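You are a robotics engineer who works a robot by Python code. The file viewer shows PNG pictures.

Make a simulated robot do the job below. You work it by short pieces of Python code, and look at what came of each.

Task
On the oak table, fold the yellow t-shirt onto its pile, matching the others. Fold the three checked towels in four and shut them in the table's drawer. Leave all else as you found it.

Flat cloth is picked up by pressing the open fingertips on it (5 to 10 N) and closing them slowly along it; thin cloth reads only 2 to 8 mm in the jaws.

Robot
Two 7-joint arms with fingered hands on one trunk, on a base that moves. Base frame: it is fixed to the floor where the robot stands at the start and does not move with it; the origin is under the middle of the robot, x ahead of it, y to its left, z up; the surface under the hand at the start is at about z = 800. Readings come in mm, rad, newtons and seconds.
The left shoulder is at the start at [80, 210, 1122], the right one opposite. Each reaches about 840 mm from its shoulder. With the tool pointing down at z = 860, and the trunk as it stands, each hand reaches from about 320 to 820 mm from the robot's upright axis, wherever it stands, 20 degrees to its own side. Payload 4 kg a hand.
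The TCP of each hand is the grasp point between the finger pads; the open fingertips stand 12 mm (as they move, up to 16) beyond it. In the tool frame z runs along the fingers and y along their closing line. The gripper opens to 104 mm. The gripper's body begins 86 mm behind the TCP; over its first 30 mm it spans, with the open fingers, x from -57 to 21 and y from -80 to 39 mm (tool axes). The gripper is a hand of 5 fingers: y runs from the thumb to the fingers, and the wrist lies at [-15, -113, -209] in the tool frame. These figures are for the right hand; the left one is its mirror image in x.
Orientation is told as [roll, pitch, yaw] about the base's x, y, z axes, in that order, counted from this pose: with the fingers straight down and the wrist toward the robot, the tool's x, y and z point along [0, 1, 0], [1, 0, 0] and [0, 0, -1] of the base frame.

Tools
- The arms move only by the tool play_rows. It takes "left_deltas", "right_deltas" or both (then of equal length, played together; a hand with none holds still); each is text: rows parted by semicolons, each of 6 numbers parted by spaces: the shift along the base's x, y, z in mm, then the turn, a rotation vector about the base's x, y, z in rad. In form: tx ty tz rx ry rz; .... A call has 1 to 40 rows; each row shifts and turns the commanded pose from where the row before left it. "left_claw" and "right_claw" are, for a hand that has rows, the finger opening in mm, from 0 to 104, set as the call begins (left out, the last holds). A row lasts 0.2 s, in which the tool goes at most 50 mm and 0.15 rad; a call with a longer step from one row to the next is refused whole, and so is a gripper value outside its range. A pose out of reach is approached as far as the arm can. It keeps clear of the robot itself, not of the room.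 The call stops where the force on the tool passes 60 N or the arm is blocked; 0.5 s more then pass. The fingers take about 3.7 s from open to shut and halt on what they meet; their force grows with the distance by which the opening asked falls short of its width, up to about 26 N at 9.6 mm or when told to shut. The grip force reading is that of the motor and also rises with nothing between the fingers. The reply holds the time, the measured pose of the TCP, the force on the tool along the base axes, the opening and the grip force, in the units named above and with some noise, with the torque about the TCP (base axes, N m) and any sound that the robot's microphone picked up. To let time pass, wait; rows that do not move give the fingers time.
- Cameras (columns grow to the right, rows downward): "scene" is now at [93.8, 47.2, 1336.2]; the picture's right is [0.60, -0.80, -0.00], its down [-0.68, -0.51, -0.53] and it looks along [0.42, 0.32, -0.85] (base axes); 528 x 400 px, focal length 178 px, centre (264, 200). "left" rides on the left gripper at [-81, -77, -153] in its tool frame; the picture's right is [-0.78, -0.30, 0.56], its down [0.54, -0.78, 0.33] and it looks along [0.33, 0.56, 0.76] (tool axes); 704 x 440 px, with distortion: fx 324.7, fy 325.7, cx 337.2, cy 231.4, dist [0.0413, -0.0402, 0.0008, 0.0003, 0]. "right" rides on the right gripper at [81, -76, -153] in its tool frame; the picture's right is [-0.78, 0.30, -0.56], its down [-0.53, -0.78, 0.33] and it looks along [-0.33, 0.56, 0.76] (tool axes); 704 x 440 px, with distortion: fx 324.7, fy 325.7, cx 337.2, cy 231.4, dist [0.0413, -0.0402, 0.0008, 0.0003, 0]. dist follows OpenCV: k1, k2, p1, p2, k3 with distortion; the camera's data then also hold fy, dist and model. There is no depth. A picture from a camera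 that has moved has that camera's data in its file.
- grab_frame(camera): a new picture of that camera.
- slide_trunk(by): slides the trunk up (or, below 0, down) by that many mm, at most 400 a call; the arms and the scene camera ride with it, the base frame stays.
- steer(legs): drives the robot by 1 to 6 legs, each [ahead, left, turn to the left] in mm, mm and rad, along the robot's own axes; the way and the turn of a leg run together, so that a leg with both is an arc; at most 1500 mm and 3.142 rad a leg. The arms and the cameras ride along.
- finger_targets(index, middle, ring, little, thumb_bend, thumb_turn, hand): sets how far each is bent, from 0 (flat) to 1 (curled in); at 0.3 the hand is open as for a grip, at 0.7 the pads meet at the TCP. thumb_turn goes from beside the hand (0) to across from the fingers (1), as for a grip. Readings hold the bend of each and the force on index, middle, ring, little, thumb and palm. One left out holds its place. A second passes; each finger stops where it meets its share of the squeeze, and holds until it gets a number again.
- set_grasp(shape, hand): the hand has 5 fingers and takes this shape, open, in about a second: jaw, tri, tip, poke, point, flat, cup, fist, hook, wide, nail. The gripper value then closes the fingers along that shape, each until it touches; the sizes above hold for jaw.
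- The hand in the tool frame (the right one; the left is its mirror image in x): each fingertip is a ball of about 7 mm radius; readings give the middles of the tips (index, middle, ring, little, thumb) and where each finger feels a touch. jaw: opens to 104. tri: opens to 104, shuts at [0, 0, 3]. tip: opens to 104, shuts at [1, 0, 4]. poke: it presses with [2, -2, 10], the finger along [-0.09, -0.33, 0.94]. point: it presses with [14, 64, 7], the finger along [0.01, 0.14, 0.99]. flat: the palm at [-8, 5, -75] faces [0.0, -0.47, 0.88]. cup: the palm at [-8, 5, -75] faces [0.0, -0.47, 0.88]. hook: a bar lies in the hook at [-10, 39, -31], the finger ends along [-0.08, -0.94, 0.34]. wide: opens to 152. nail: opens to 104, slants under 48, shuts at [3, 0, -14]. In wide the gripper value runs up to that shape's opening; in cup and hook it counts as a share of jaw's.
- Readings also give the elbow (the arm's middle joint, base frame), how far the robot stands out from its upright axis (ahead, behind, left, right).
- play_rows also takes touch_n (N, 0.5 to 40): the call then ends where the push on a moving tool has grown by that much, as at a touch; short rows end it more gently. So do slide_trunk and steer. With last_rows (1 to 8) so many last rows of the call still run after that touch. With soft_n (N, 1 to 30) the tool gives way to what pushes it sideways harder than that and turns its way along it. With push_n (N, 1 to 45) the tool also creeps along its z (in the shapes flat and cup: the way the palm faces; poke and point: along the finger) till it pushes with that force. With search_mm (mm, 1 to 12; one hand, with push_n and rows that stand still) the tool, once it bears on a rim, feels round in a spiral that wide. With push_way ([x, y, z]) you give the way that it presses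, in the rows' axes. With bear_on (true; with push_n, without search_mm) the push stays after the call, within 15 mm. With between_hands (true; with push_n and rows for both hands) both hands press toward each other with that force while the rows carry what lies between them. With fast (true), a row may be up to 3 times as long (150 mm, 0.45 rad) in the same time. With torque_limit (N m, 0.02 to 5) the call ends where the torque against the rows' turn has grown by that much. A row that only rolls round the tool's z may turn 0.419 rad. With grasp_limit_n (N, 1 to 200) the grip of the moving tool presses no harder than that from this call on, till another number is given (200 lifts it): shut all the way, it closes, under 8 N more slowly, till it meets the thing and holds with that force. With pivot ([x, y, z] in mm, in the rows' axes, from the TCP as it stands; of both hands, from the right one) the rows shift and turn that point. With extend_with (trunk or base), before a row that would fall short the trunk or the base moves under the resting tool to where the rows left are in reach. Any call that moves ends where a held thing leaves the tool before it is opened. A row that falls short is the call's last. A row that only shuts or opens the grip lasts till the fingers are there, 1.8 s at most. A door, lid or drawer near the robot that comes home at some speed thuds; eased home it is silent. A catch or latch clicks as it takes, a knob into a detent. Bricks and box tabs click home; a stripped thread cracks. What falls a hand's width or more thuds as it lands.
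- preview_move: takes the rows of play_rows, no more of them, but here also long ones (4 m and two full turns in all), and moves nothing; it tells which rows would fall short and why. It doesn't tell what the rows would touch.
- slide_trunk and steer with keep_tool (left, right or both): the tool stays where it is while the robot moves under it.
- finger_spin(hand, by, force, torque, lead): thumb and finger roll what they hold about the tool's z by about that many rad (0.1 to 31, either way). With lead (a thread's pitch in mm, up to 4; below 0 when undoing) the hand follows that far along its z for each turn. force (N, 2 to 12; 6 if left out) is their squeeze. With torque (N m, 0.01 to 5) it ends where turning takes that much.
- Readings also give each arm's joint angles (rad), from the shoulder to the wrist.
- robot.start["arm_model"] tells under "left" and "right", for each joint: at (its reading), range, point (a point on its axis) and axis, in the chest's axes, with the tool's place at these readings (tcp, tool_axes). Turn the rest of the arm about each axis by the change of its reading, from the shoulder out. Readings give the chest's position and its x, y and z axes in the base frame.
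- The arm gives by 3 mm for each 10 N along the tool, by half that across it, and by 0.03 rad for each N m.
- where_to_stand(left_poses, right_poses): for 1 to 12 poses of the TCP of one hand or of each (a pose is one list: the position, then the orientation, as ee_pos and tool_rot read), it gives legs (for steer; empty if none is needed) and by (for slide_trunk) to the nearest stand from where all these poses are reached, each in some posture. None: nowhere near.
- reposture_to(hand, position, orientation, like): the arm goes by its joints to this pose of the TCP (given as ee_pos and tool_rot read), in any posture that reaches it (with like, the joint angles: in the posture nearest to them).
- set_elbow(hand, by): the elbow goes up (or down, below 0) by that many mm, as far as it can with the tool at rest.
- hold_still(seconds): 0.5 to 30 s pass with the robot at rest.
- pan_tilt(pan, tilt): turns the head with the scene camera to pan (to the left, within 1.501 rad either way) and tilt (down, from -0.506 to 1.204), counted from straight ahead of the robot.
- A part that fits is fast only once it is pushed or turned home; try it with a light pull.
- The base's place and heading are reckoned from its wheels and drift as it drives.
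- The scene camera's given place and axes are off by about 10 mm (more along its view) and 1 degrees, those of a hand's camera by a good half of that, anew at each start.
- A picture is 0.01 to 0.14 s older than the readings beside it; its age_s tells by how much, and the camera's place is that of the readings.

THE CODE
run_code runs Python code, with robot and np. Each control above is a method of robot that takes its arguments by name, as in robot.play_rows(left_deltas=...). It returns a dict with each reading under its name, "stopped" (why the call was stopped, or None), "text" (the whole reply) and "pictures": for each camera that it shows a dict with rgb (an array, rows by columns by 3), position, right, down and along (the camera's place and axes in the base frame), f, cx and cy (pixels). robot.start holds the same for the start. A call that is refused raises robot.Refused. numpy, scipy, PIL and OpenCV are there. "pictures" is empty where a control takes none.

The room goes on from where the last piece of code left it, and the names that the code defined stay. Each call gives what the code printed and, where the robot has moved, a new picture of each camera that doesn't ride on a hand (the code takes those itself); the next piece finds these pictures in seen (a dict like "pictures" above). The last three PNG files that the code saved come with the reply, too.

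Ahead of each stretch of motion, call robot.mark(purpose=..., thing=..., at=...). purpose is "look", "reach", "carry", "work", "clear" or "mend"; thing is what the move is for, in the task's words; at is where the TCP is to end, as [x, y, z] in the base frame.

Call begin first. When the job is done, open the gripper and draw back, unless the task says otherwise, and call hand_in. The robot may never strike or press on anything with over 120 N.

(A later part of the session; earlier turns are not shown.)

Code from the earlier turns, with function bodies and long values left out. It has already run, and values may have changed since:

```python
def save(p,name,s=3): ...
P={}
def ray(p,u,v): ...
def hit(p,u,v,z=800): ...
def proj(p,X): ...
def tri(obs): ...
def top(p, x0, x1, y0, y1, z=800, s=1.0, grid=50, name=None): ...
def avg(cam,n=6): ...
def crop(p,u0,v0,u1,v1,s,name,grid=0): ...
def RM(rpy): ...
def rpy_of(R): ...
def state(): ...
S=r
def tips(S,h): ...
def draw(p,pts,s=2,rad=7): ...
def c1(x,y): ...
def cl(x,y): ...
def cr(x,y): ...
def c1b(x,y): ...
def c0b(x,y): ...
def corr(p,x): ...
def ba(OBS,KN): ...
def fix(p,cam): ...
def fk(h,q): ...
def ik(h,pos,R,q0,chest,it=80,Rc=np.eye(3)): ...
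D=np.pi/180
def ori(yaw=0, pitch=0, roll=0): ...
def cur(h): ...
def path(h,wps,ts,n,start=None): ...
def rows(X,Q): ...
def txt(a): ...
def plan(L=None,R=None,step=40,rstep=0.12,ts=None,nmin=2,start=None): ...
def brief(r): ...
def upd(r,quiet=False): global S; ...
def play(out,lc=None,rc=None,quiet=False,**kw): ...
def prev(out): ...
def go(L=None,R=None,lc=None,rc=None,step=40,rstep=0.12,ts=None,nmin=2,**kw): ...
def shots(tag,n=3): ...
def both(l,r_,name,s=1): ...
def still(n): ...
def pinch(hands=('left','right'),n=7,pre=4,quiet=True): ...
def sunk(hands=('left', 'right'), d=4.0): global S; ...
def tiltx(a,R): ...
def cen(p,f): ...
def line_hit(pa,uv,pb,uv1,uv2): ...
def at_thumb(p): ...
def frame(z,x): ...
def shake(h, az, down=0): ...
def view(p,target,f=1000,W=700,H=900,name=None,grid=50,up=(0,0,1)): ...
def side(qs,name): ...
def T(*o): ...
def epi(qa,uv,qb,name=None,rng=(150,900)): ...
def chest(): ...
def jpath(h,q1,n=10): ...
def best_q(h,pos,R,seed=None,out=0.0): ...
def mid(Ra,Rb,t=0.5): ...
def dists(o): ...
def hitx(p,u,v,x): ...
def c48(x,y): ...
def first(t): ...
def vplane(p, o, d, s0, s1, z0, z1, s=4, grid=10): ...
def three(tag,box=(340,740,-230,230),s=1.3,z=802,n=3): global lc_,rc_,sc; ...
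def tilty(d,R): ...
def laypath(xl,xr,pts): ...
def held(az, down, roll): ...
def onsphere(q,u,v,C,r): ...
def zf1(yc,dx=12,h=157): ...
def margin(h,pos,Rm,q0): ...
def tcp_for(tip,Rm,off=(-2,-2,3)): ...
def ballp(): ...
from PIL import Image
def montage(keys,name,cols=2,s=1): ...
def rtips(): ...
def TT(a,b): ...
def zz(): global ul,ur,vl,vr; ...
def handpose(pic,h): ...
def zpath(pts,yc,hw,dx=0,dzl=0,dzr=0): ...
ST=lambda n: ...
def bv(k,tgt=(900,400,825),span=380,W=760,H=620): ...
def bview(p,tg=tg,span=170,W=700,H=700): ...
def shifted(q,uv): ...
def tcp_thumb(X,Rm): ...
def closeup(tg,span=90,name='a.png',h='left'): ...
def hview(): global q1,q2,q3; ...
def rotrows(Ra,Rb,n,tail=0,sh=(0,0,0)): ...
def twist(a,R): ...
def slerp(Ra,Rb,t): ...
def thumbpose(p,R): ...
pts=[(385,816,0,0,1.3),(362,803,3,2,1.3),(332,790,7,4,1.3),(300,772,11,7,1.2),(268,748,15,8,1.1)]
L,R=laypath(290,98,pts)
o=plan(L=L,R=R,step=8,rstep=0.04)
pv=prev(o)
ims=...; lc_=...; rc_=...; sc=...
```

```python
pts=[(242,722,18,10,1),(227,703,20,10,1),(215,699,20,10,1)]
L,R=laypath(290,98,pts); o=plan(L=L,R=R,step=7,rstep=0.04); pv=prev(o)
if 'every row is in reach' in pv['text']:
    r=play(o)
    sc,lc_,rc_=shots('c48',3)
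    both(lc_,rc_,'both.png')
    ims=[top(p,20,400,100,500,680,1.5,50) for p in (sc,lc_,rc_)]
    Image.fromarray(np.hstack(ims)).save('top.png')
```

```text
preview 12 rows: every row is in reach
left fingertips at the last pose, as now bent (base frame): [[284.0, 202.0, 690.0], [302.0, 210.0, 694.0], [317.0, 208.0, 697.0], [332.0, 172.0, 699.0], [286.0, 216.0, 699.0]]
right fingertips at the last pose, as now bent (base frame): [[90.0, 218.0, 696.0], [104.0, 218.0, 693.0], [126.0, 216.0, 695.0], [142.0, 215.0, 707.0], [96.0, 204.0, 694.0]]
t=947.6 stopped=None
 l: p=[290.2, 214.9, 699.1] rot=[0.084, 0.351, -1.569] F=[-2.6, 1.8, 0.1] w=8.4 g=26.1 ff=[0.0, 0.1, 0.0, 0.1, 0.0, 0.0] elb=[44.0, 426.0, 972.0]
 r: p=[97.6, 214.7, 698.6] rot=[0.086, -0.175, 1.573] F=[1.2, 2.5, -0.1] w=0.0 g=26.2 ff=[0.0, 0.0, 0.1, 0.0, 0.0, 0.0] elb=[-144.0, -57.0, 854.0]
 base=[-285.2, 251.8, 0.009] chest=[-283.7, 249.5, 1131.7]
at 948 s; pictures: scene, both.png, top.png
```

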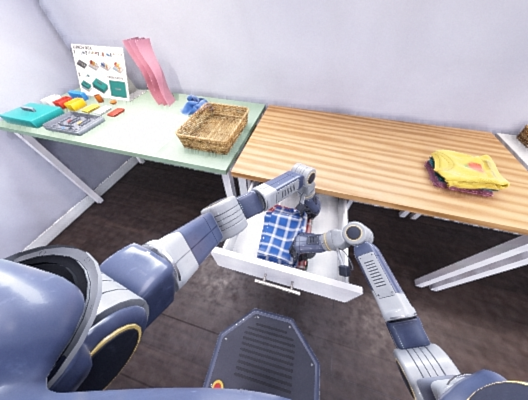

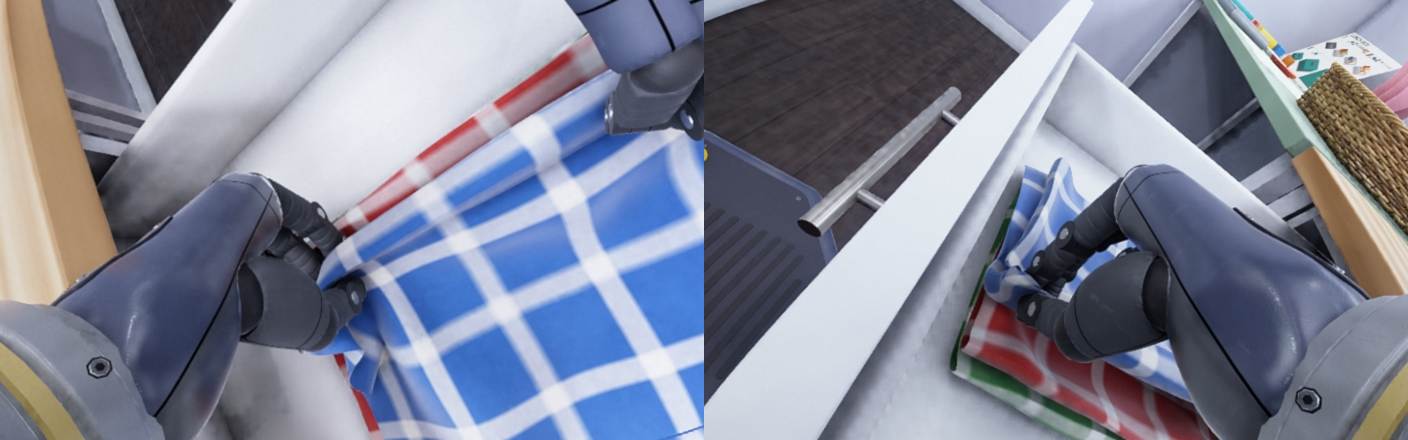

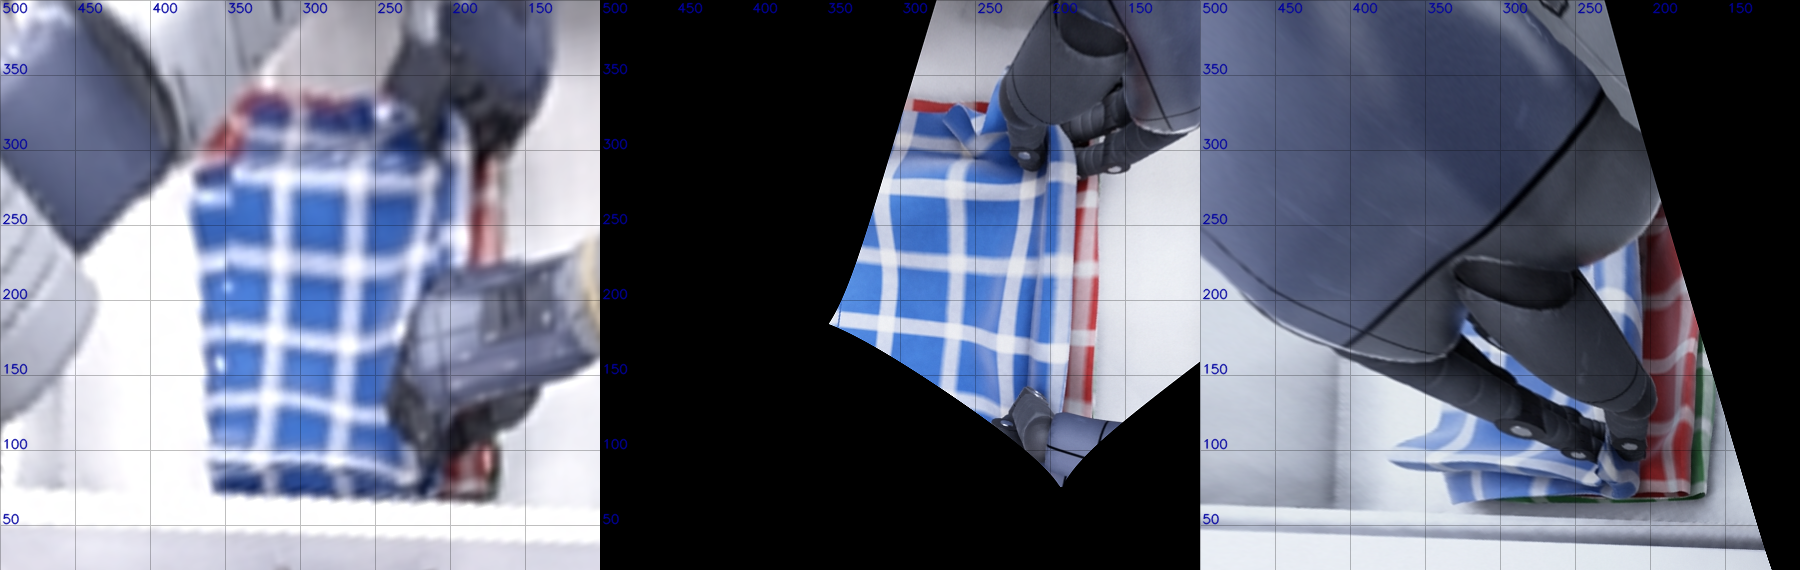

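```python
robot.mark(purpose='clear',thing='blue checked towel',at=[290,195,872])
r=upd(robot.play_rows(left_deltas=ST(5),right_deltas=ST(5),left_claw=32,right_claw=32),True)
pts=[(204,707,20,10,1),(193,735,17,9,1),(191,795,10,6,.7),(195,872,5,3,.4)]
L,R=laypath(290,98,pts); o=plan(L=L,R=R,step=10,rstep=0.04); pv=prev(o)
if 'every row is in reach' in pv['text']:
    r=play(o)
    r=upd(robot.hold_still(seconds=0.6),True)
    sc,lc_,rc_=shots('c49',4)
    both(lc_,rc_,'both.png')
    ims=[top(p,20,400,100,500,680,1.5,50) for p in (sc,lc_,rc_)]
    Image.fromarray(np.hstack(ims)).save('top.png')
```

```text
preview 21 rows: every row is in reach
left fingertips at the last pose, as now bent (base frame): [[284.0, 173.0, 866.0], [301.0, 173.0, 866.0], [317.0, 172.0, 871.0], [332.0, 168.0, 883.0], [290.0, 220.0, 871.0]]
right fingertips at the last pose, as now bent (base frame): [[92.0, 218.0, 869.0], [109.0, 218.0, 869.0], [126.0, 218.0, 872.0], [141.0, 220.0, 884.0], [98.0, 171.0, 868.0]]
t=954.8 stopped=None
 l: p=[290.2, 195.2, 871.8] rot=[0.037, 0.091, -1.574] F=[-1.7, 0.2, 0.0] w=30.5 g=0.1 ff=[0.0, 0.0, 0.0, 0.0, 0.1, 0.0] elb=[64.1, 461.0, 1004.0]
 r: p=[97.3, 194.3, 872.1] rot=[0.035, -0.054, 1.569] F=[-1.3, 1.0, -1.4] w=31.5 g=0.1 ff=[0.0, 0.0, 0.0, 0.0, 0.1, 0.0] elb=[-64.0, -99.0, 905.0]
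 base=[-285.2, 251.8, 0.009] chest=[-283.5, 249.6, 1131.0]
at 955 s; pictures: scene, both.png, top.png
```

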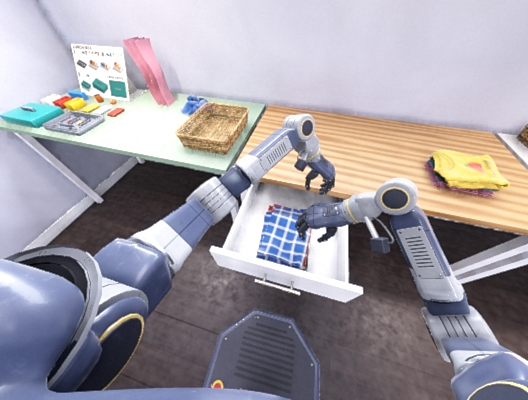

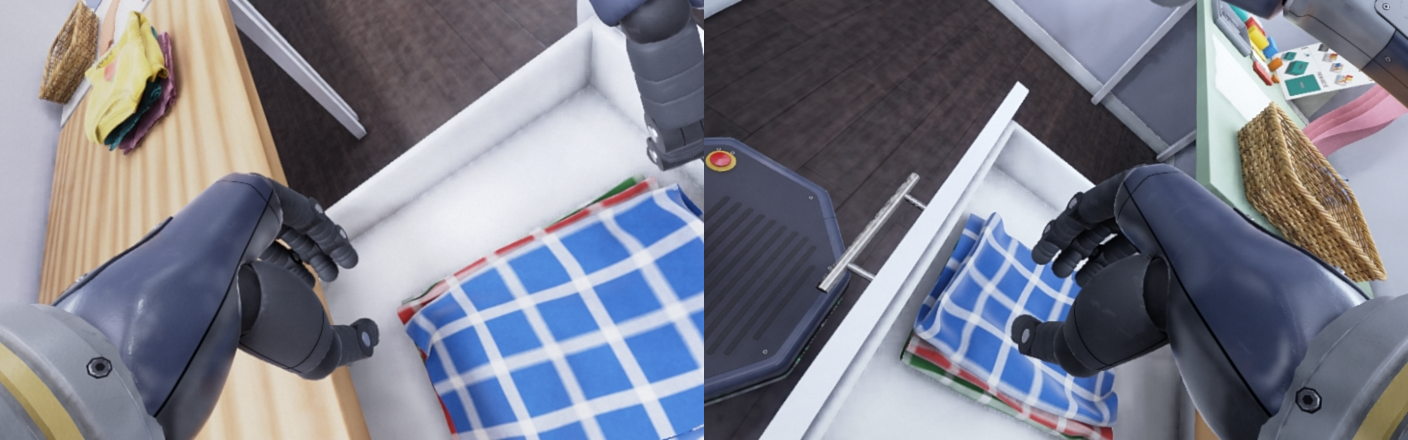

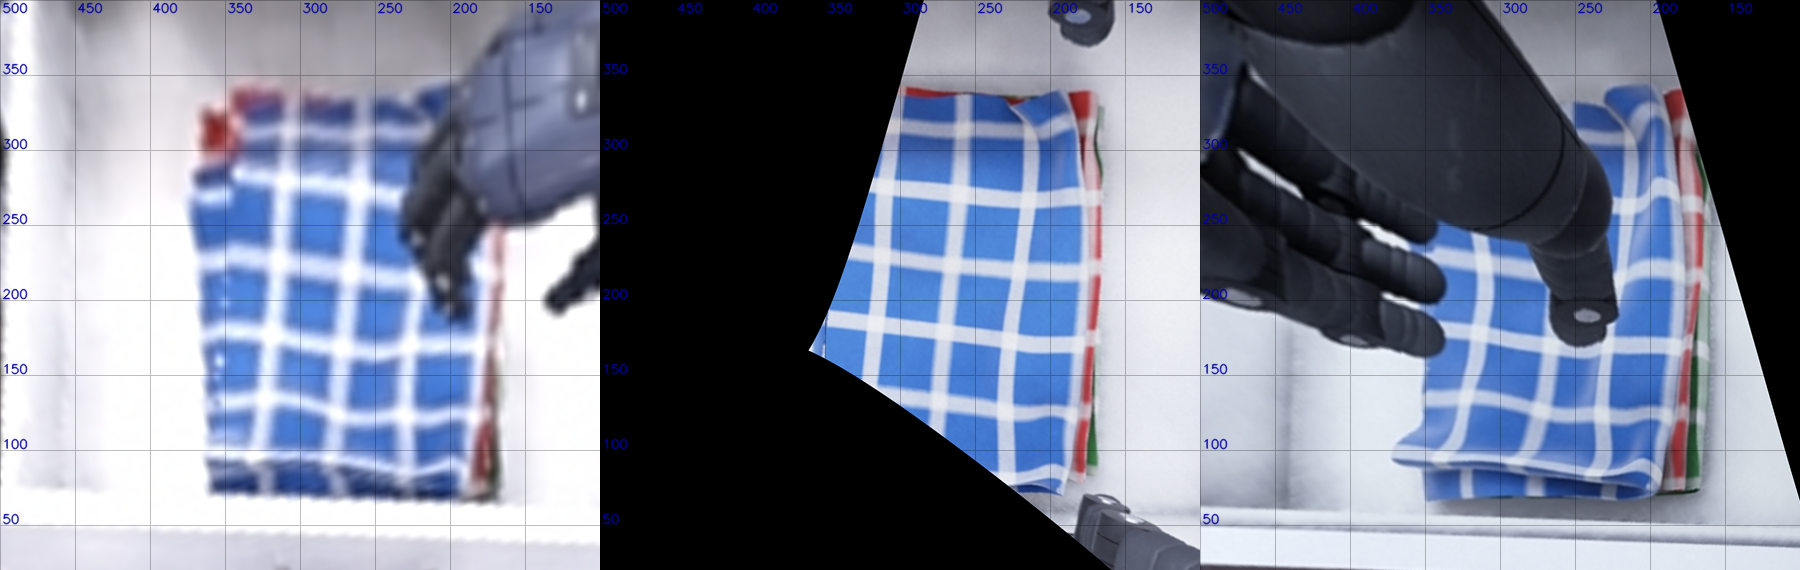

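```python
l47=fix(P['lc47'],'left'); l46=fix(P['lc46'],'left')
q1=bview(l47,(305,360,672),150,700,700); q2=bview(sc,(305,345,675),170,700,700); side([q1,q2],'sv.png')
q3=bview(rc_,(130,270,680),330,900,800); q4=bview(lc_,(230,250,680),330,900,800); side([q3,q4],'a.png')
```

```text
at 955 s; pictures: sv.png, a.png
```

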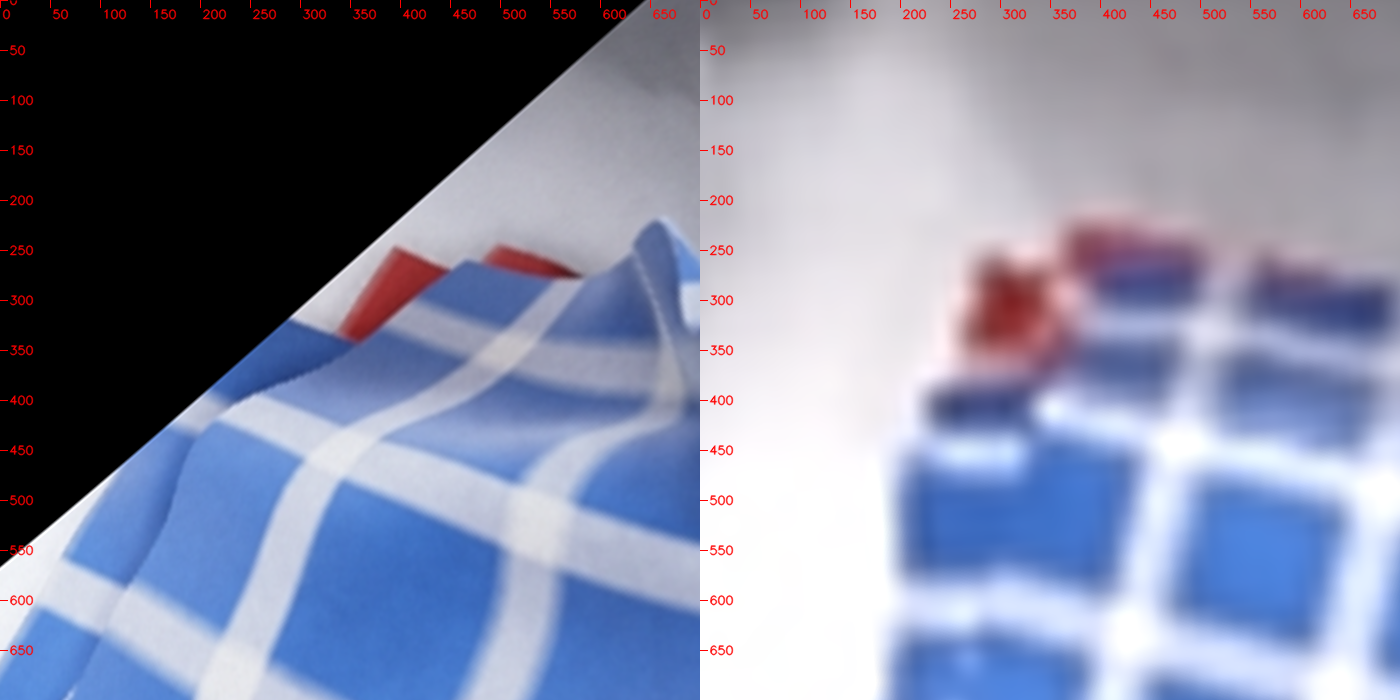

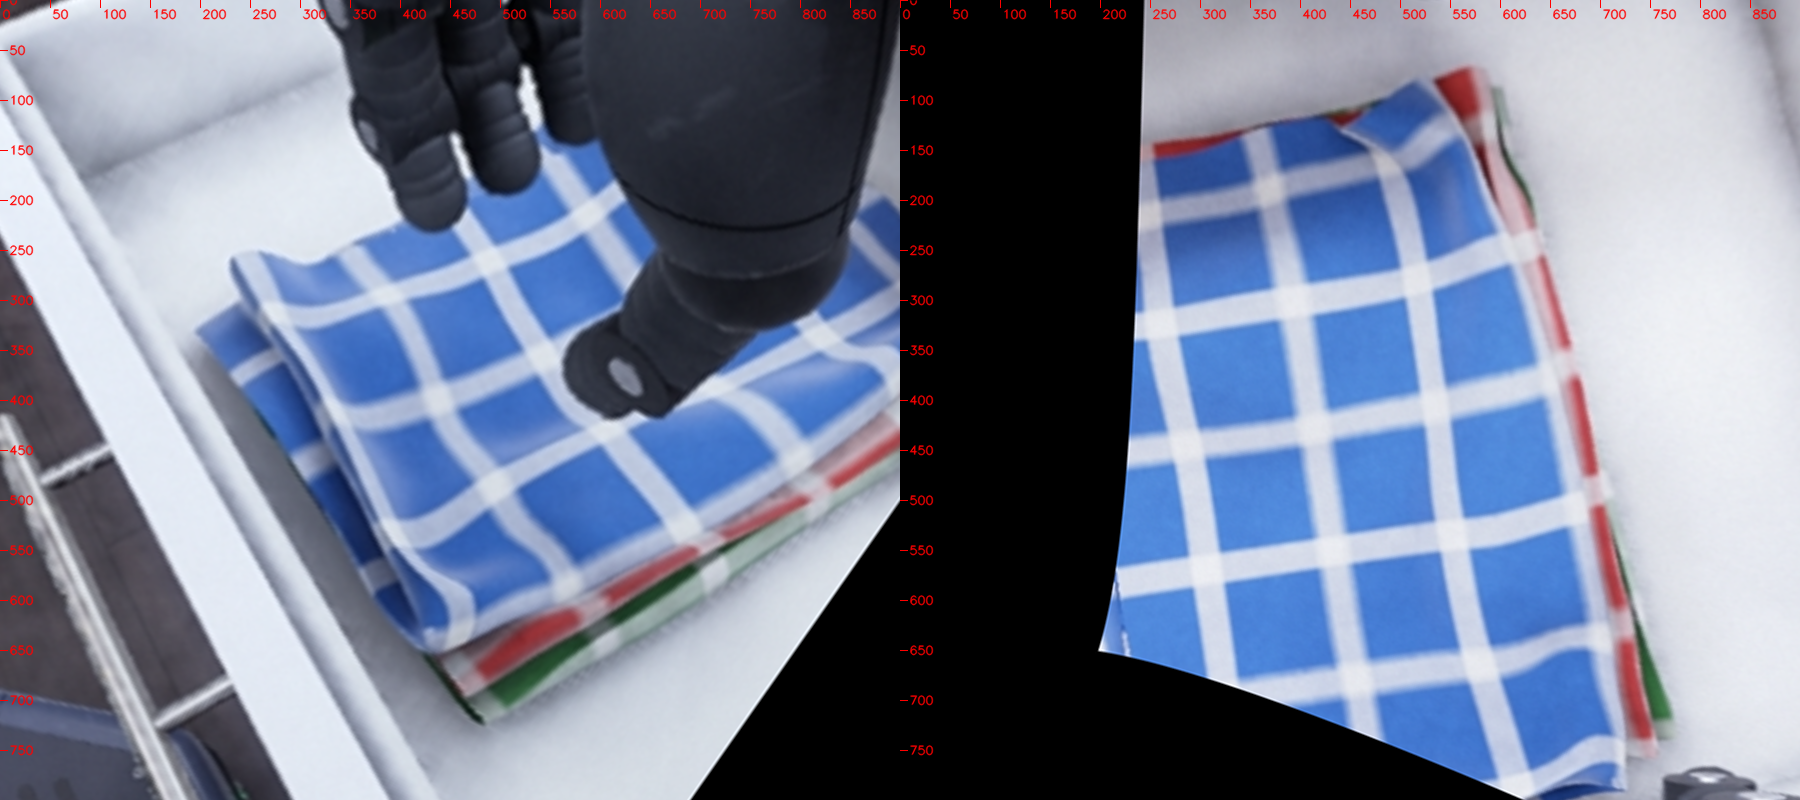

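```python
q1=bview(sc,(-12,260,689),230,900,500); q2=bview(rc_,(-12,260,689),230,900,500); side([q1,q2],'sv.png')
for h in ('left','right'):
    Rh=ori(0,50); rot=[0,-50*D,0]
    a=[[-9,259,687]+rot,[180,259,687]+rot,[364,259,687]+rot]
    w=robot.where_to_stand(**{h+'_poses':a}); print(h,w['text'])
```

```text
left legs: []
by: -100.0
right legs: []
by: -200.0
at 955 s; pictures: scene, sv.png
```

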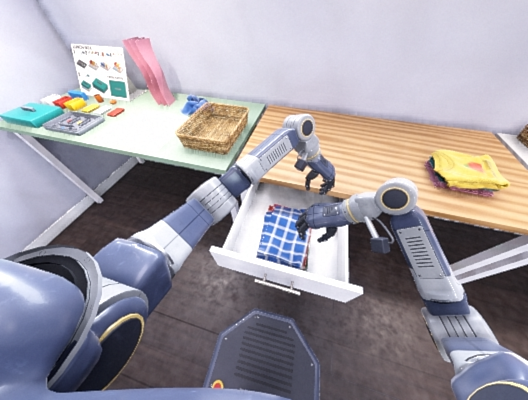

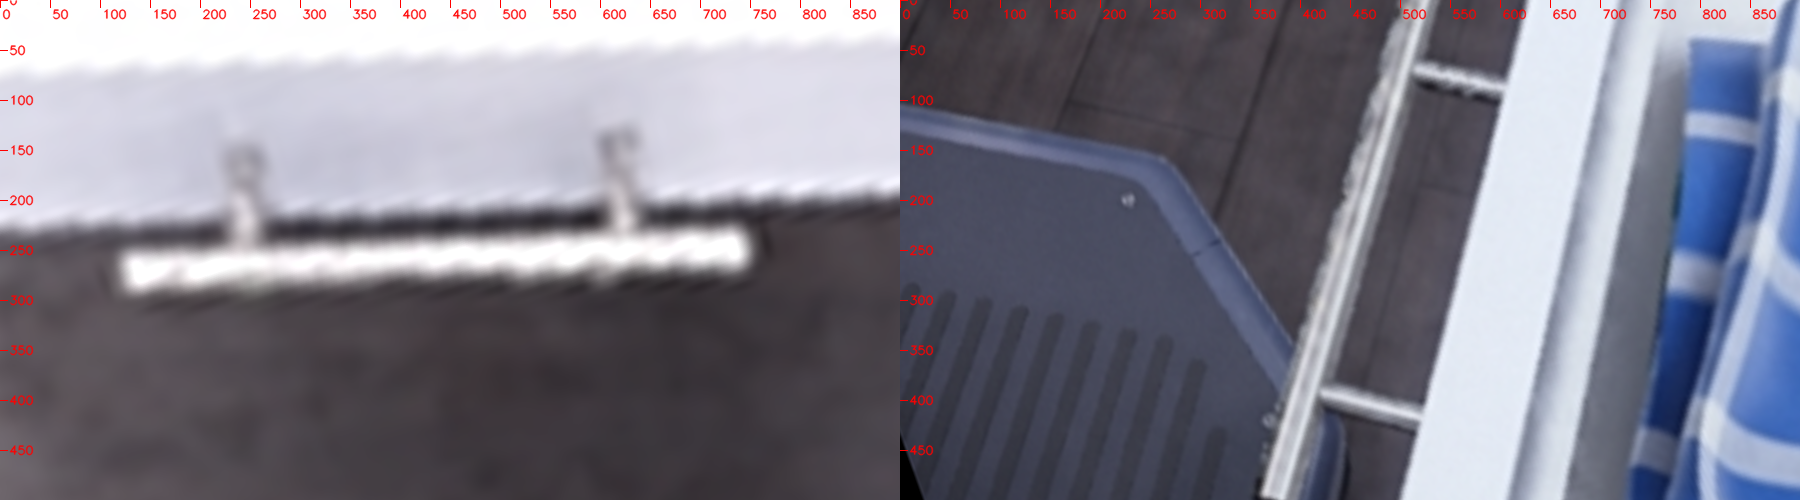

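```python
r48=fix(P['rc48'],'right')
A=T((r48,108,228),(rc_,122,289)); B=T((r48,252,91),(rc_,211,176))
print(hit(q1,748,247,689).round(0),hit(q1,125,272,689).round(0),hit(q2,405,392,689).round(0),hit(q2,497,68,689).round(0))
Rh=ori(0,50)
for h in ('left','right'):
    sg=1 if h=='left' else -1
    W=[((120,259+sg*70,880),ori(-sg*45,15)),((-30,259+sg*20,800),ori(-sg*10,42)),((-45,259,717),Rh),((-9,259,687),Rh),((180,259,687),Rh),((364,259,687),Rh)]
    oth=[((60,259-sg*260,930),ori(sg*50,5)),((70,259-sg*330,940),ori(sg*30,10))]
    o=plan(L=W if h=='left' else None,R=W if h=='right' else None,step=40,rstep=0.14) 
    o2=plan(L=oth if h=='right' else None,R=oth if h=='left' else None,step=45,rstep=0.14)
    k=next(iter(o2)); n=len(o[h]); o[k]=np.vstack([o2[k],np.zeros((n-len(o2[k]),6))])
    print(h); prev(o)
```

```text
[-13.7 193.  688.1] [1.5, 1.5]
[ -9.7 343.5 692.2] [0.1, 0.1]
[-17. 184. 689.] [-12. 343. 689.] [-14. 220. 689.] [-12. 316. 689.]
left
preview 29 rows: left hand would fall short: row 15 (row 15: the arm would meet the robot's body; short by 17.0 mm and 0.035 rad; another posture of the arm reaches the last pose; with extend_with the robot looks for a place from which the rows are in reach)
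left fingertips at the last pose, as now bent (base frame): [[382.0, 253.0, 702.0], [382.0, 270.0, 702.0], [379.0, 286.0, 704.0], [371.0, 302.0, 714.0], [351.0, 259.0, 666.0]]
right fingertips at the last pose, as now bent (base frame): [[88.0, -54.0, 940.0], [96.0, -68.0, 940.0], [104.0, -83.0, 944.0], [112.0, -96.0, 956.0], [51.0, -82.0, 933.0]]
right
preview 29 rows: right hand would fall short: row 14 (row 14: the arm would meet the robot's body; short by 9.0 mm and 0.035 rad; another posture of the arm reaches the last pose; with extend_with the robot looks for a place from which the rows are in reach)
left fingertips at the last pose, as now bent (base frame): [[87.0, 572.0, 940.0], [96.0, 587.0, 940.0], [103.0, 601.0, 944.0], [112.0, 615.0, 956.0], [50.0, 601.0, 933.0]]
right fingertips at the last pose, as now bent (base frame): [[382.0, 265.0, 702.0], [382.0, 248.0, 702.0], [379.0, 231.0, 704.0], [372.0, 216.0, 714.0], [351.0, 259.0, 666.0]]
at 955 s; pictures: scene
```

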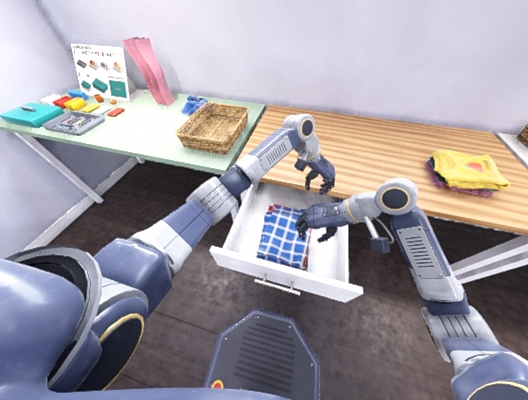

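```python
robot.mark(purpose='look',thing='blue checked towel',at=[275,440,820])
L=[((282,320,865),ori(-88,14)),((275,440,822),ori(-85,36))]
R=[((85,110,890),ori(75,4)),((75,20,900),ori(60,8))]
o=plan(L=L,R=R,step=22,rstep=0.08); pv=prev(o)
if 'every row is in reach' in pv['text']:
    r=play(o,lc=30)
    sc,lc_,rc_=shots('c50',5)
    both(lc_,rc_,'both.png')
    q1=bview(lc_,(280,350,672),200,1200,800); Image.fromarray(q1['shown']).save('a.png')
    top(sc,20,400,100,500,680,2,50,'top.png')
```

```text
preview 13 rows: every row is in reach
left fingertips at the last pose, as now bent (base frame): [[271.0, 419.0, 832.0], [288.0, 420.0, 832.0], [304.0, 424.0, 835.0], [319.0, 430.0, 847.0], [273.0, 457.0, 805.0]]
right fingertips at the last pose, as now bent (base frame): [[82.0, 44.0, 899.0], [96.0, 35.0, 899.0], [111.0, 26.0, 903.0], [124.0, 20.0, 916.0], [64.0, 0.0, 894.0]]
t=958.3 stopped=None
 l: p=[275.0, 440.2, 822.3] rot=[-0.005, -0.634, -1.478] F=[-1.3, -0.2, -0.4] w=29.0 g=0.1 ff=[0.0, 0.1, 0.0, 0.0, 0.1, 0.0] elb=[-22.0, 579.0, 927.0]
 r: p=[75.5, 20.3, 899.9] rot=[-0.002, -0.138, 1.047] F=[-1.4, 3.7, -1.5] w=31.5 g=0.0 ff=[0.1, 0.0, 0.0, 0.0, 0.0, 0.0] elb=[-202.0, -133.0, 885.0]
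 base=[-285.2, 251.8, 0.009] chest=[-284.2, 250.1, 1130.6]
at 958 s; pictures: scene, both.png, a.png, top.png
```

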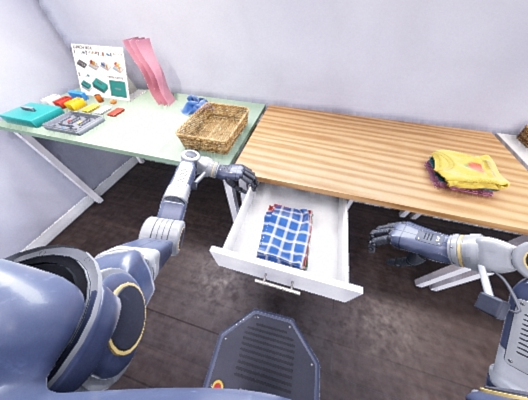

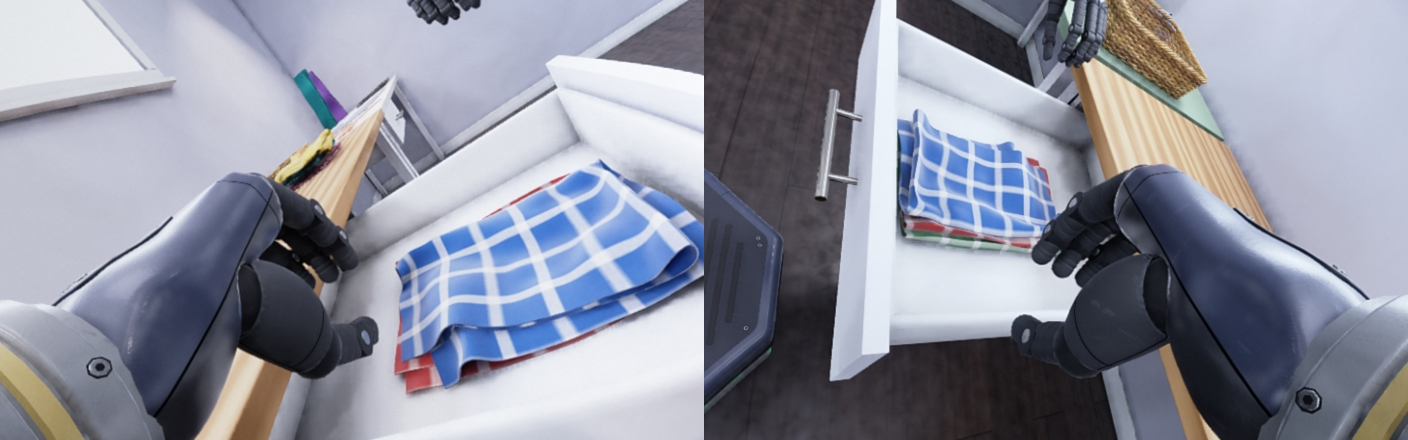

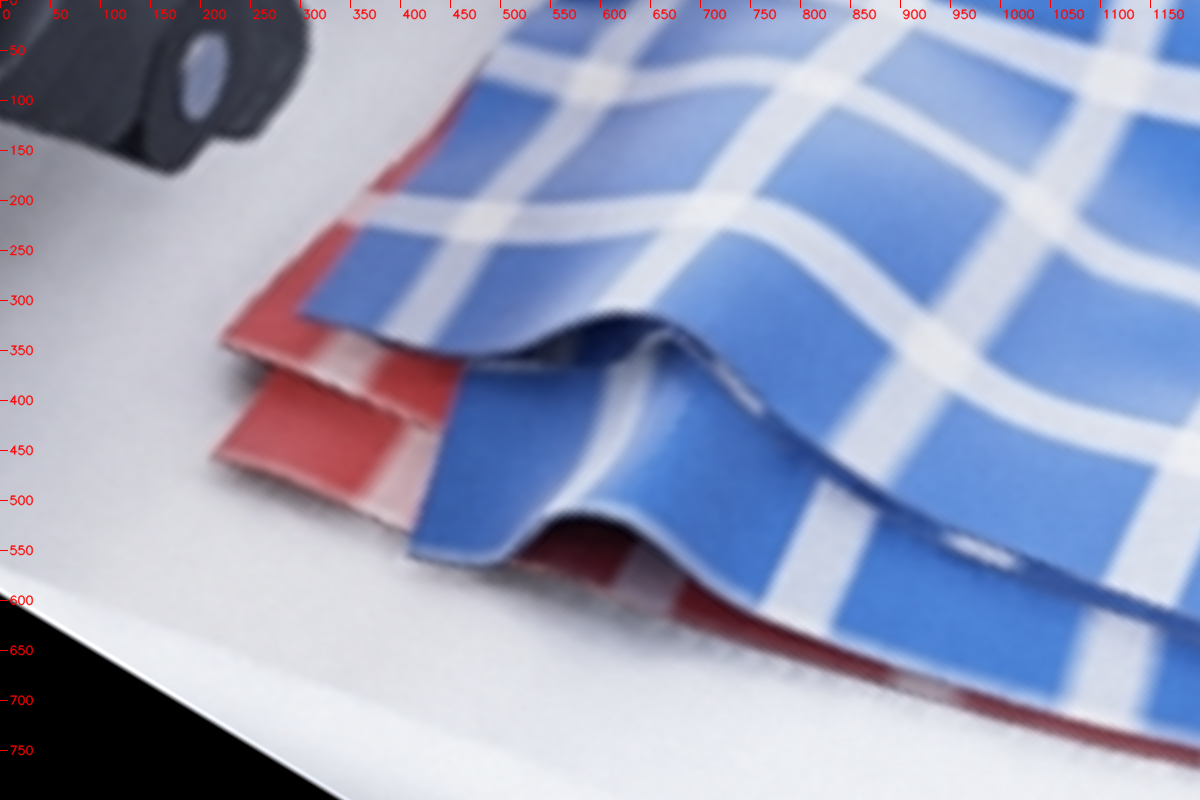

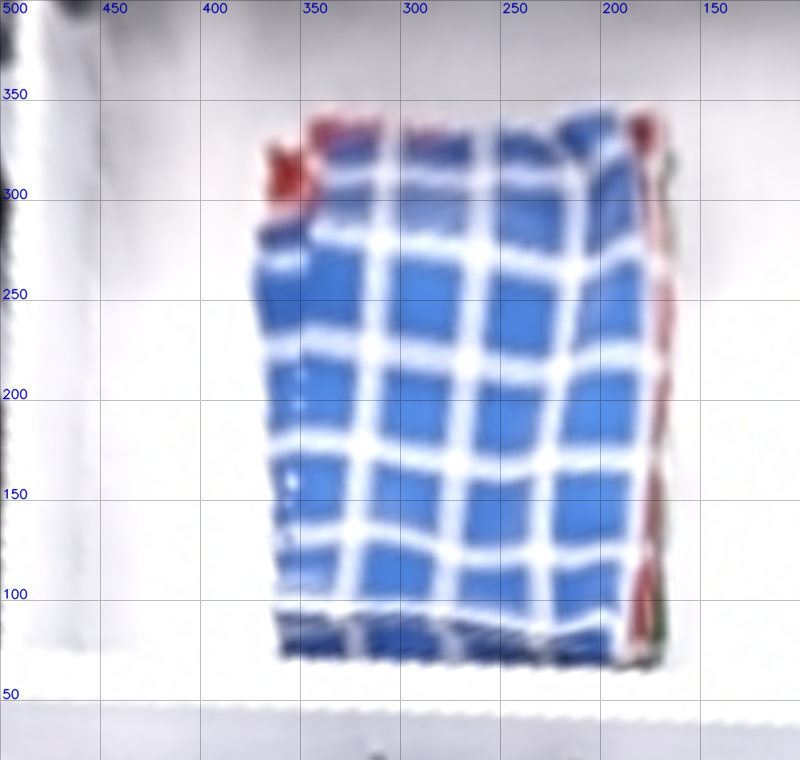

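```python
lc8=fix(avg('left',12),'left')
q2=bview(lc8,(280,368,668),85,1300,800)
im=q2['rgb'].astype(float)/255; Image.fromarray((np.clip(im**0.55,0,1)*255).astype(np.uint8)).save('a.png')
q3=bview(lc8,(150,355,672),200,1300,700); Image.fromarray(q3['shown']).save('b.png')
for nm,(u,v,z) in dict(top_corner=(300,315,668),low_corner=(410,555,662),red1=(222,343,663),red2=(213,458,657),wave=(600,515,675)).items(): print(nm,hit(q1,u,v,z).round(0))
```

```text
top_corner [339. 346. 668.]
low_corner [298. 386. 662.]
red1 [352. 353. 663.]
red2 [342. 374. 657.]
wave [269. 378. 675.]
at 958 s; pictures: a.png, b.png
```

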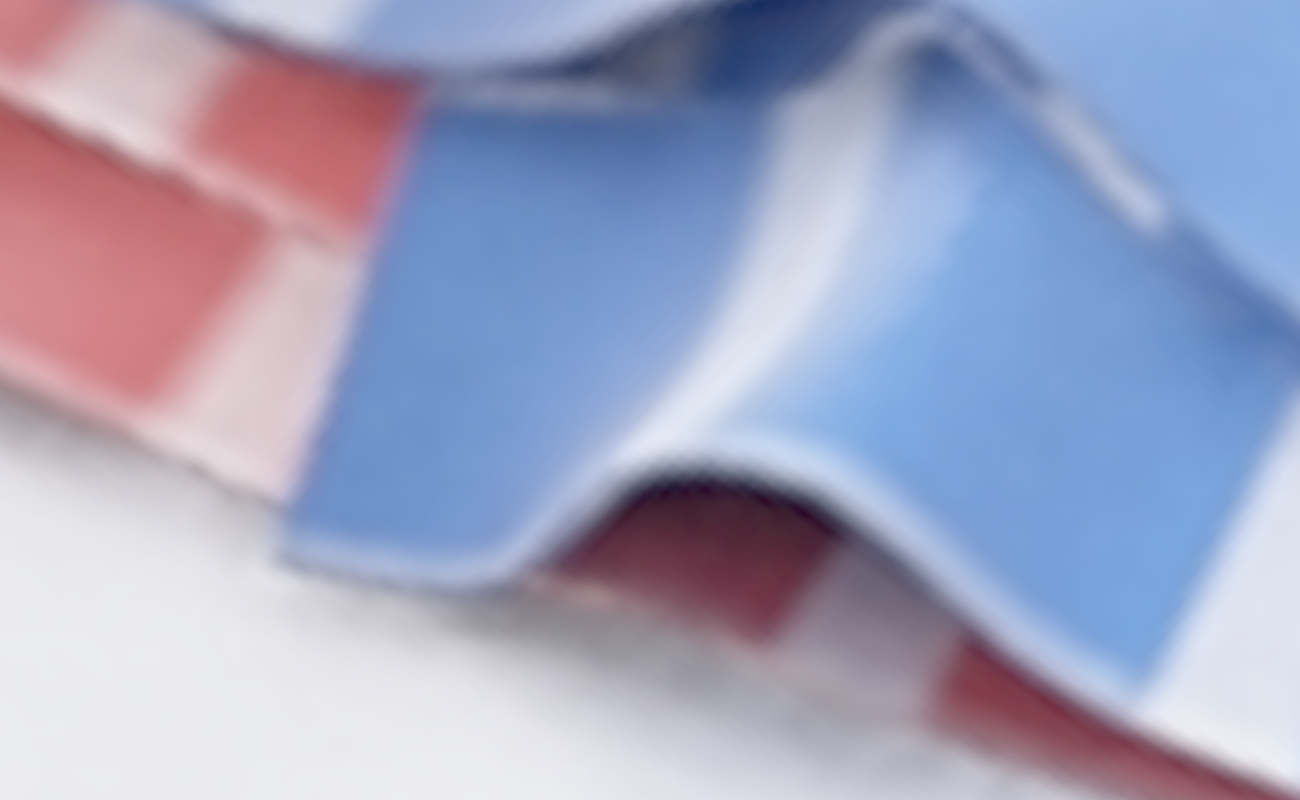

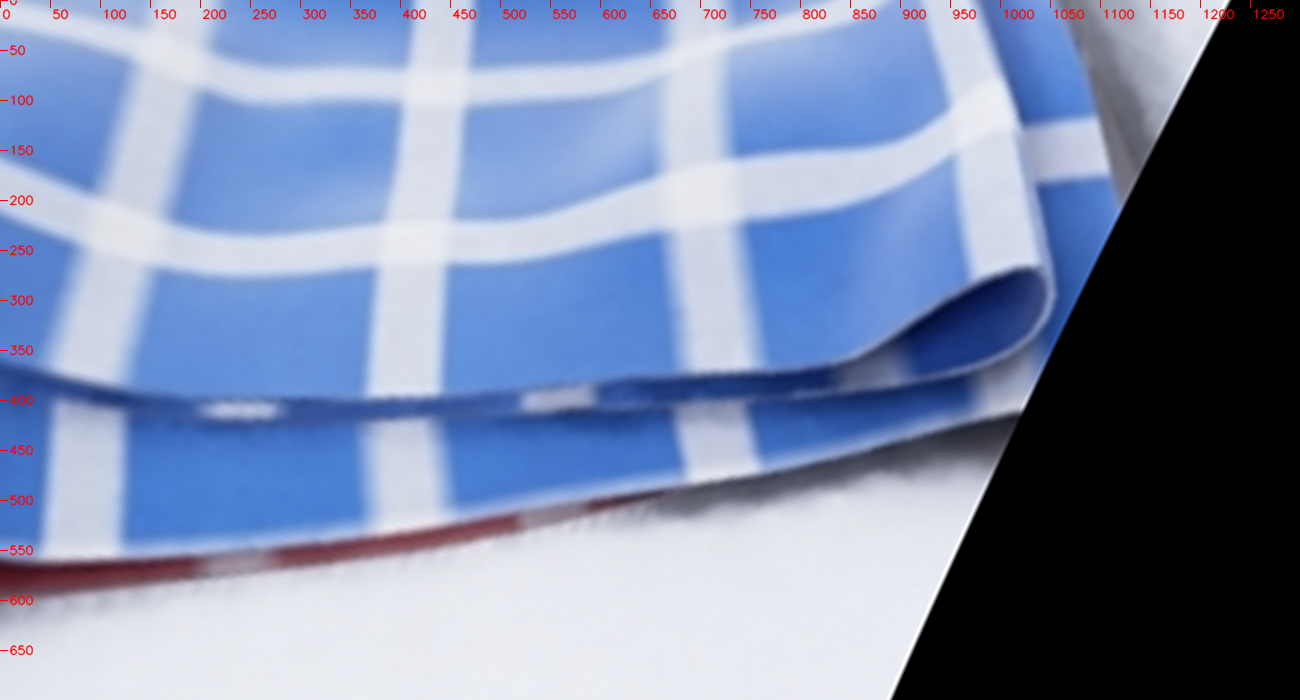

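```python
Rh=ori(0,50); zt=Rh[:,2]
G=np.array([-13,247,689.])+4*zt
for b in (40,60,80,100):
    d=np.array([b,0,0.])
    W=[((190,420,850),ori(-62,36)),(d+(-20,320,815),ori(-18,46)),(d+G-45*zt,Rh),(d+G,Rh),(d+G+[180,0,0],Rh),(d+G+[378,0,0],Rh)]
    o=plan(L=W,step=32,rstep=0.14); pv=robot.preview_move(left_deltas=txt(o['left'])); print(b,len(o['left']),pv['text'].split('\n')[0][:260])
```

```text
40 33 left hand would fall short: row 12, 14, 15, 16, 28, 29, 30, 31, 32, 33 (row 12: the arm would meet the robot's body; short by 7.0 mm and 0.035 rad; another posture of the arm reaches the last pose; with extend_with the robot looks for a place from which the ro
60 33 left hand would fall short: row 12, 14, 15, 16, 26, 27, 28, 29, 30, 31, 32, 33 (row 12: the arm would meet the robot's body; short by 7.0 mm and 0.035 rad; another posture of the arm reaches the last pose; with extend_with the robot looks for a place from whic
80 33 left hand would fall short: row 12, 14, 15, 16, 25, 27, 28, 29, 30, 31, 32, 33 (row 12: the arm would meet the robot's body; short by 12.0 mm and 0.052 rad; the last pose is in reach with the trunk moved by -100.0 mm; with extend_with the robot looks for a pla
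100 33 left hand would fall short: row 30, 31, 32, 33 (row 30: joint 4 at its end (1 is at the shoulder); short by 9.0 mm and 0.0 rad; the last pose is in reach with the trunk moved by -150.0 mm; with extend_with the robot looks for a place from which the rows are in
at 958 s; pictures: scene
```

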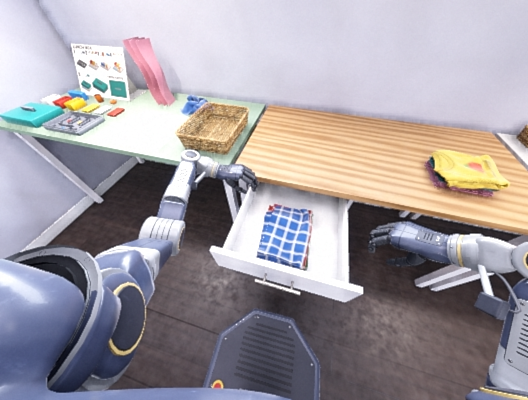

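```python
for b,s in ((30,120),(50,120),(70,120),(40,180),(60,180),(80,180),(50,230)):
    d=np.array([b,s,0.])
    W=[(np.array((190,440,850))+d*0.3,ori(-60,36)),(d+(-20,310,815),ori(-16,46)),(d+G-45*zt,Rh),(d+G,Rh),(d+G+[180,0,0],Rh),(d+G+[380,0,0],Rh)]
    o=plan(L=W,step=32,rstep=0.14); pv=robot.preview_move(left_deltas=txt(o['left'])); print(b,s,len(o['left']),pv['text'].split('\n')[0][:230])
```

```text
30 120 35 left hand would fall short: row 30, 31, 32, 33, 34, 35 (row 30: joint 1 at its end (1 is at the shoulder); short by 23.0 mm and 0.0 rad; another posture of the arm reaches the last pose; with extend_with the robot looks for a plac
50 120 34 left hand would fall short: row 28, 29, 30, 31, 32, 33, 34 (row 28: joint 1 at its end (1 is at the shoulder); short by 17.0 mm and 0.0 rad; another posture of the arm reaches the last pose; with extend_with the robot looks for a 
70 120 34 left hand would fall short: row 27, 28, 29, 30, 31, 32, 33, 34 (row 27: joint 1 at its end (1 is at the shoulder); short by 9.0 mm and 0.0 rad; another posture of the arm reaches the last pose; with extend_with the robot looks for
40 180 35 left hand would fall short: row 29, 30, 31, 32, 33, 34, 35 (row 29: joint 1 at its end (1 is at the shoulder); short by 21.0 mm and 0.0 rad; another posture of the arm reaches the last pose; with extend_with the robot looks for a 
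60 180 35 left hand would fall short: row 28, 29, 30, 31, 32, 33, 34, 35 (row 28: joint 1 at its end (1 is at the shoulder); short by 15.0 mm and 0.0 rad; another posture of the arm reaches the last pose; with extend_with the robot looks fo
80 180 35 left hand would fall short: row 27, 28, 29, 30, 31, 32, 33, 34, 35 (row 27: joint 1 at its end (1 is at the shoulder); short by 7.0 mm and 0.0 rad; another posture of the arm reaches the last pose; with extend_with the robot looks
50 230 35 left hand would fall short: row 28, 29, 30, 31, 32, 33, 34, 35 (row 28: joint 1 at its end (1 is at the shoulder); short by 15.0 mm and 0.0 rad; another posture of the arm reaches the last pose; with extend_with the robot looks fo
at 958 s; pictures: scene
```

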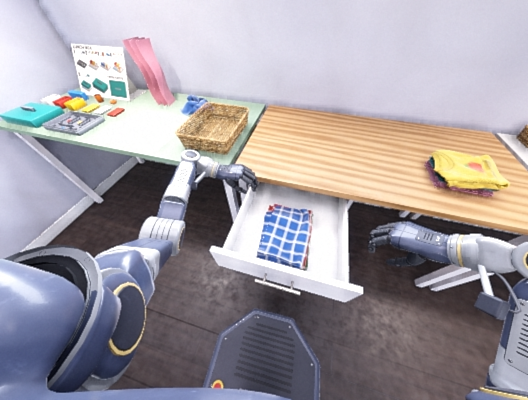

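```python
res=[]
for h,sg in (('left',1),('right',-1)):
  for pit in (50,42):
    Rh=ori(0,pit); zt=Rh[:,2]; G=np.array([-13,265-sg*18,689.])+4*zt
    for b,s in ((0,0),(30,0),(55,0),(30,50),(55,50)):
        d=np.array([b,s*sg,0.])
        first=((170,370,880),ori(-50,20)) if h=='left' else ((60,130,880),ori(35,22))
        W=[(np.array(first[0])+0.5*d,first[1]),(d+(-18,G[1]+sg*18,795),ori(-sg*10,pit-8)),(d+G-36*zt,Rh),(d+G,Rh),(d+G+[180,0,0],Rh),(d+G+[380,0,0],Rh)]
        o=plan(**{'L' if h=='left' else 'R':W},step=32,rstep=0.14); pv=robot.preview_move(**{h+'_deltas':txt(o[h])}); print(h,pit,b,s,len(o[h]),pv['text'].split('\n')[0][:150])
```

```text
left 50 0 0 35 left hand would fall short: row 18 (row 18: the arm would meet the robot's body; short by 21.0 mm and 0.052 rad; another posture of the arm reaches th
left 50 30 0 35 left hand would fall short: row 30, 31, 32, 33, 34, 35 (row 30: joint 1 at its end (1 is at the shoulder); short by 20.0 mm and 0.0 rad; another postu
left 50 55 0 35 left hand would fall short: row 29, 30, 31, 32, 33, 34, 35 (row 29: joint 1 at its end (1 is at the shoulder); short by 23.0 mm and 0.0 rad; another p
left 50 30 50 35 every row is in reach
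left 50 55 50 34 every row is in reach
left 42 0 0 35 left hand would fall short: row 16 (row 16: the arm would meet the robot's body; short by 17.0 mm and 0.052 rad; another posture of the arm reaches th
left 42 30 0 35 every row is in reach
left 42 55 0 35 every row is in reach
left 42 30 50 35 left hand would fall short: row 30, 31, 32, 33, 34, 35 (row 30: joint 1 at its end (1 is at the shoulder); short by 18.0 mm and 0.0 rad; another postu
left 42 55 50 34 left hand would fall short: row 28, 29, 30, 31, 32, 33, 34 (row 28: joint 1 at its end (1 is at the shoulder); short by 13.0 mm and 0.0 rad; another p
right 50 0 0 30 right hand would fall short: row 8, 9, 10, 11, 12, 13, 14 (row 8: joint 1, 3 at its end (1 is at the shoulder); short by 36.0 mm and 0.105 rad; anothe
right 50 30 0 30 right hand would fall short: row 8 (row 8: joint 1, 3 at its end (1 is at the shoulder); short by 24.0 mm and 0.07 rad; another posture of the arm rea
right 50 55 0 30 right hand would fall short: row 30 (row 30: joint 4 at its end (1 is at the shoulder); short by 7.0 mm and 0.0 rad; the last pose is in reach with th
right 50 30 50 30 right hand would fall short: row 8, 9, 10, 11, 12, 13, 14, 22, 23, 24, 25, 26, 27, 28, 29, 30 (row 8: the arm would meet the robot's body; short by 11
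right 50 55 50 29 right hand would fall short: row 8, 9, 10, 11, 12, 13, 21, 22, 23, 24, 25, 26, 27, 28, 29 (row 8: the arm would meet the robot's body; short by 35.0 m
right 42 0 0 30 right hand would fall short: row 8, 10, 11, 12, 13, 14, 15 (row 8: joint 1, 3 at its end (1 is at the shoulder); short by 31.0 mm and 0.07 rad; anothe
right 42 30 0 30 every row is in reach
right 42 55 0 30 every row is in reach
right 42 30 50 30 right hand would fall short: row 8, 9, 10, 11, 12, 13, 21, 22, 23, 24, 25, 26, 27, 28, 29, 30 (row 8: the arm would meet the robot's body; short by 21
right 42 55 50 29 right hand would fall short: row 8, 9, 10, 11, 12, 13, 20, 21, 22, 23, 24, 25, 26, 27, 28, 29 (row 8: the arm would meet the robot's body; short by 23
at 958 s; pictures: scene
```

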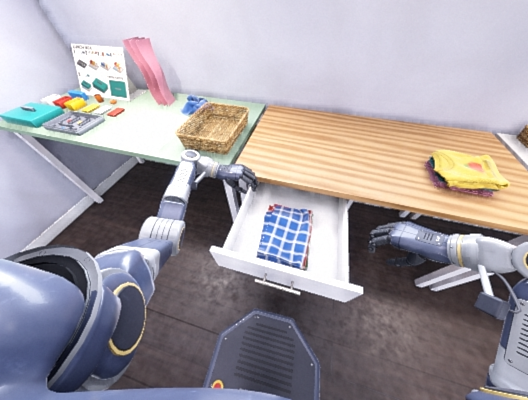

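```python
Rh=ori(0,50); zt=Rh[:,2]; G=np.array([-13,247,689.])+4*zt
robot.mark(purpose='reach',thing="table's drawer",at=[float(v) for v in G.round(0)])
r=upd(robot.steer(legs=[[-45,-50,0]]))
W=[((148,345,880),ori(-50,20)),((-18,265,800),ori(-10,42)),(G-36*zt,Rh)]
o=plan(L=W+[(G,Rh),(G+[180,0,0],Rh),(G+[380,0,0],Rh)],step=32,rstep=0.14); pv=prev(o)
o=plan(L=W,step=24,rstep=0.1); pv2=prev(o)
pp=cur('left')[0]+np.cumsum(o['left'][:,:3],0); print(pp.round(0)[::2])
```

```text
t=959.9 stopped=None
 l: p=[229.9, 388.3, 821.7] rot=[-0.007, -0.632, -1.478] F=[-0.9, 0.1, -0.7] w=29.0 g=0.1 ff=[0.1, 0.0, 0.1, 0.1, 0.0, 0.0] elb=[-67.0, 527.0, 927.0]
 r: p=[30.2, -31.4, 899.7] rot=[-0.002, -0.136, 1.047] F=[-0.1, 1.4, -1.0] w=31.5 g=0.0 ff=[0.1, 0.1, 0.0, 0.1, 0.1, 0.1] elb=[-247.0, -185.0, 885.0]
 base=[-330.0, 200.0, 0.008] chest=[-329.3, 198.6, 1130.7]
preview 35 rows: every row is in reach
left fingertips at the last pose, as now bent (base frame): [[387.0, 240.0, 701.0], [387.0, 257.0, 701.0], [385.0, 273.0, 704.0], [377.0, 289.0, 714.0], [358.0, 246.0, 667.0]]
preview 25 rows: every row is in reach
left fingertips at the last pose, as now bent (base frame): [[-20.0, 240.0, 724.0], [-20.0, 257.0, 724.0], [-23.0, 273.0, 727.0], [-31.0, 289.0, 737.0], [-50.0, 246.0, 690.0]]
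[[228. 387. 825.]
 [218. 382. 841.]
 [199. 371. 861.]
 [176. 359. 875.]
 [151. 346. 880.]
 [118. 331. 876.]
 [ 76. 312. 863.]
 [ 33. 292. 843.]
 [ -2. 275. 819.]
 [-21. 262. 793.]
 [-32. 254. 756.]
 [-37. 249. 724.]
 [-38. 247. 710.]]
at 960 s; pictures: scene
```

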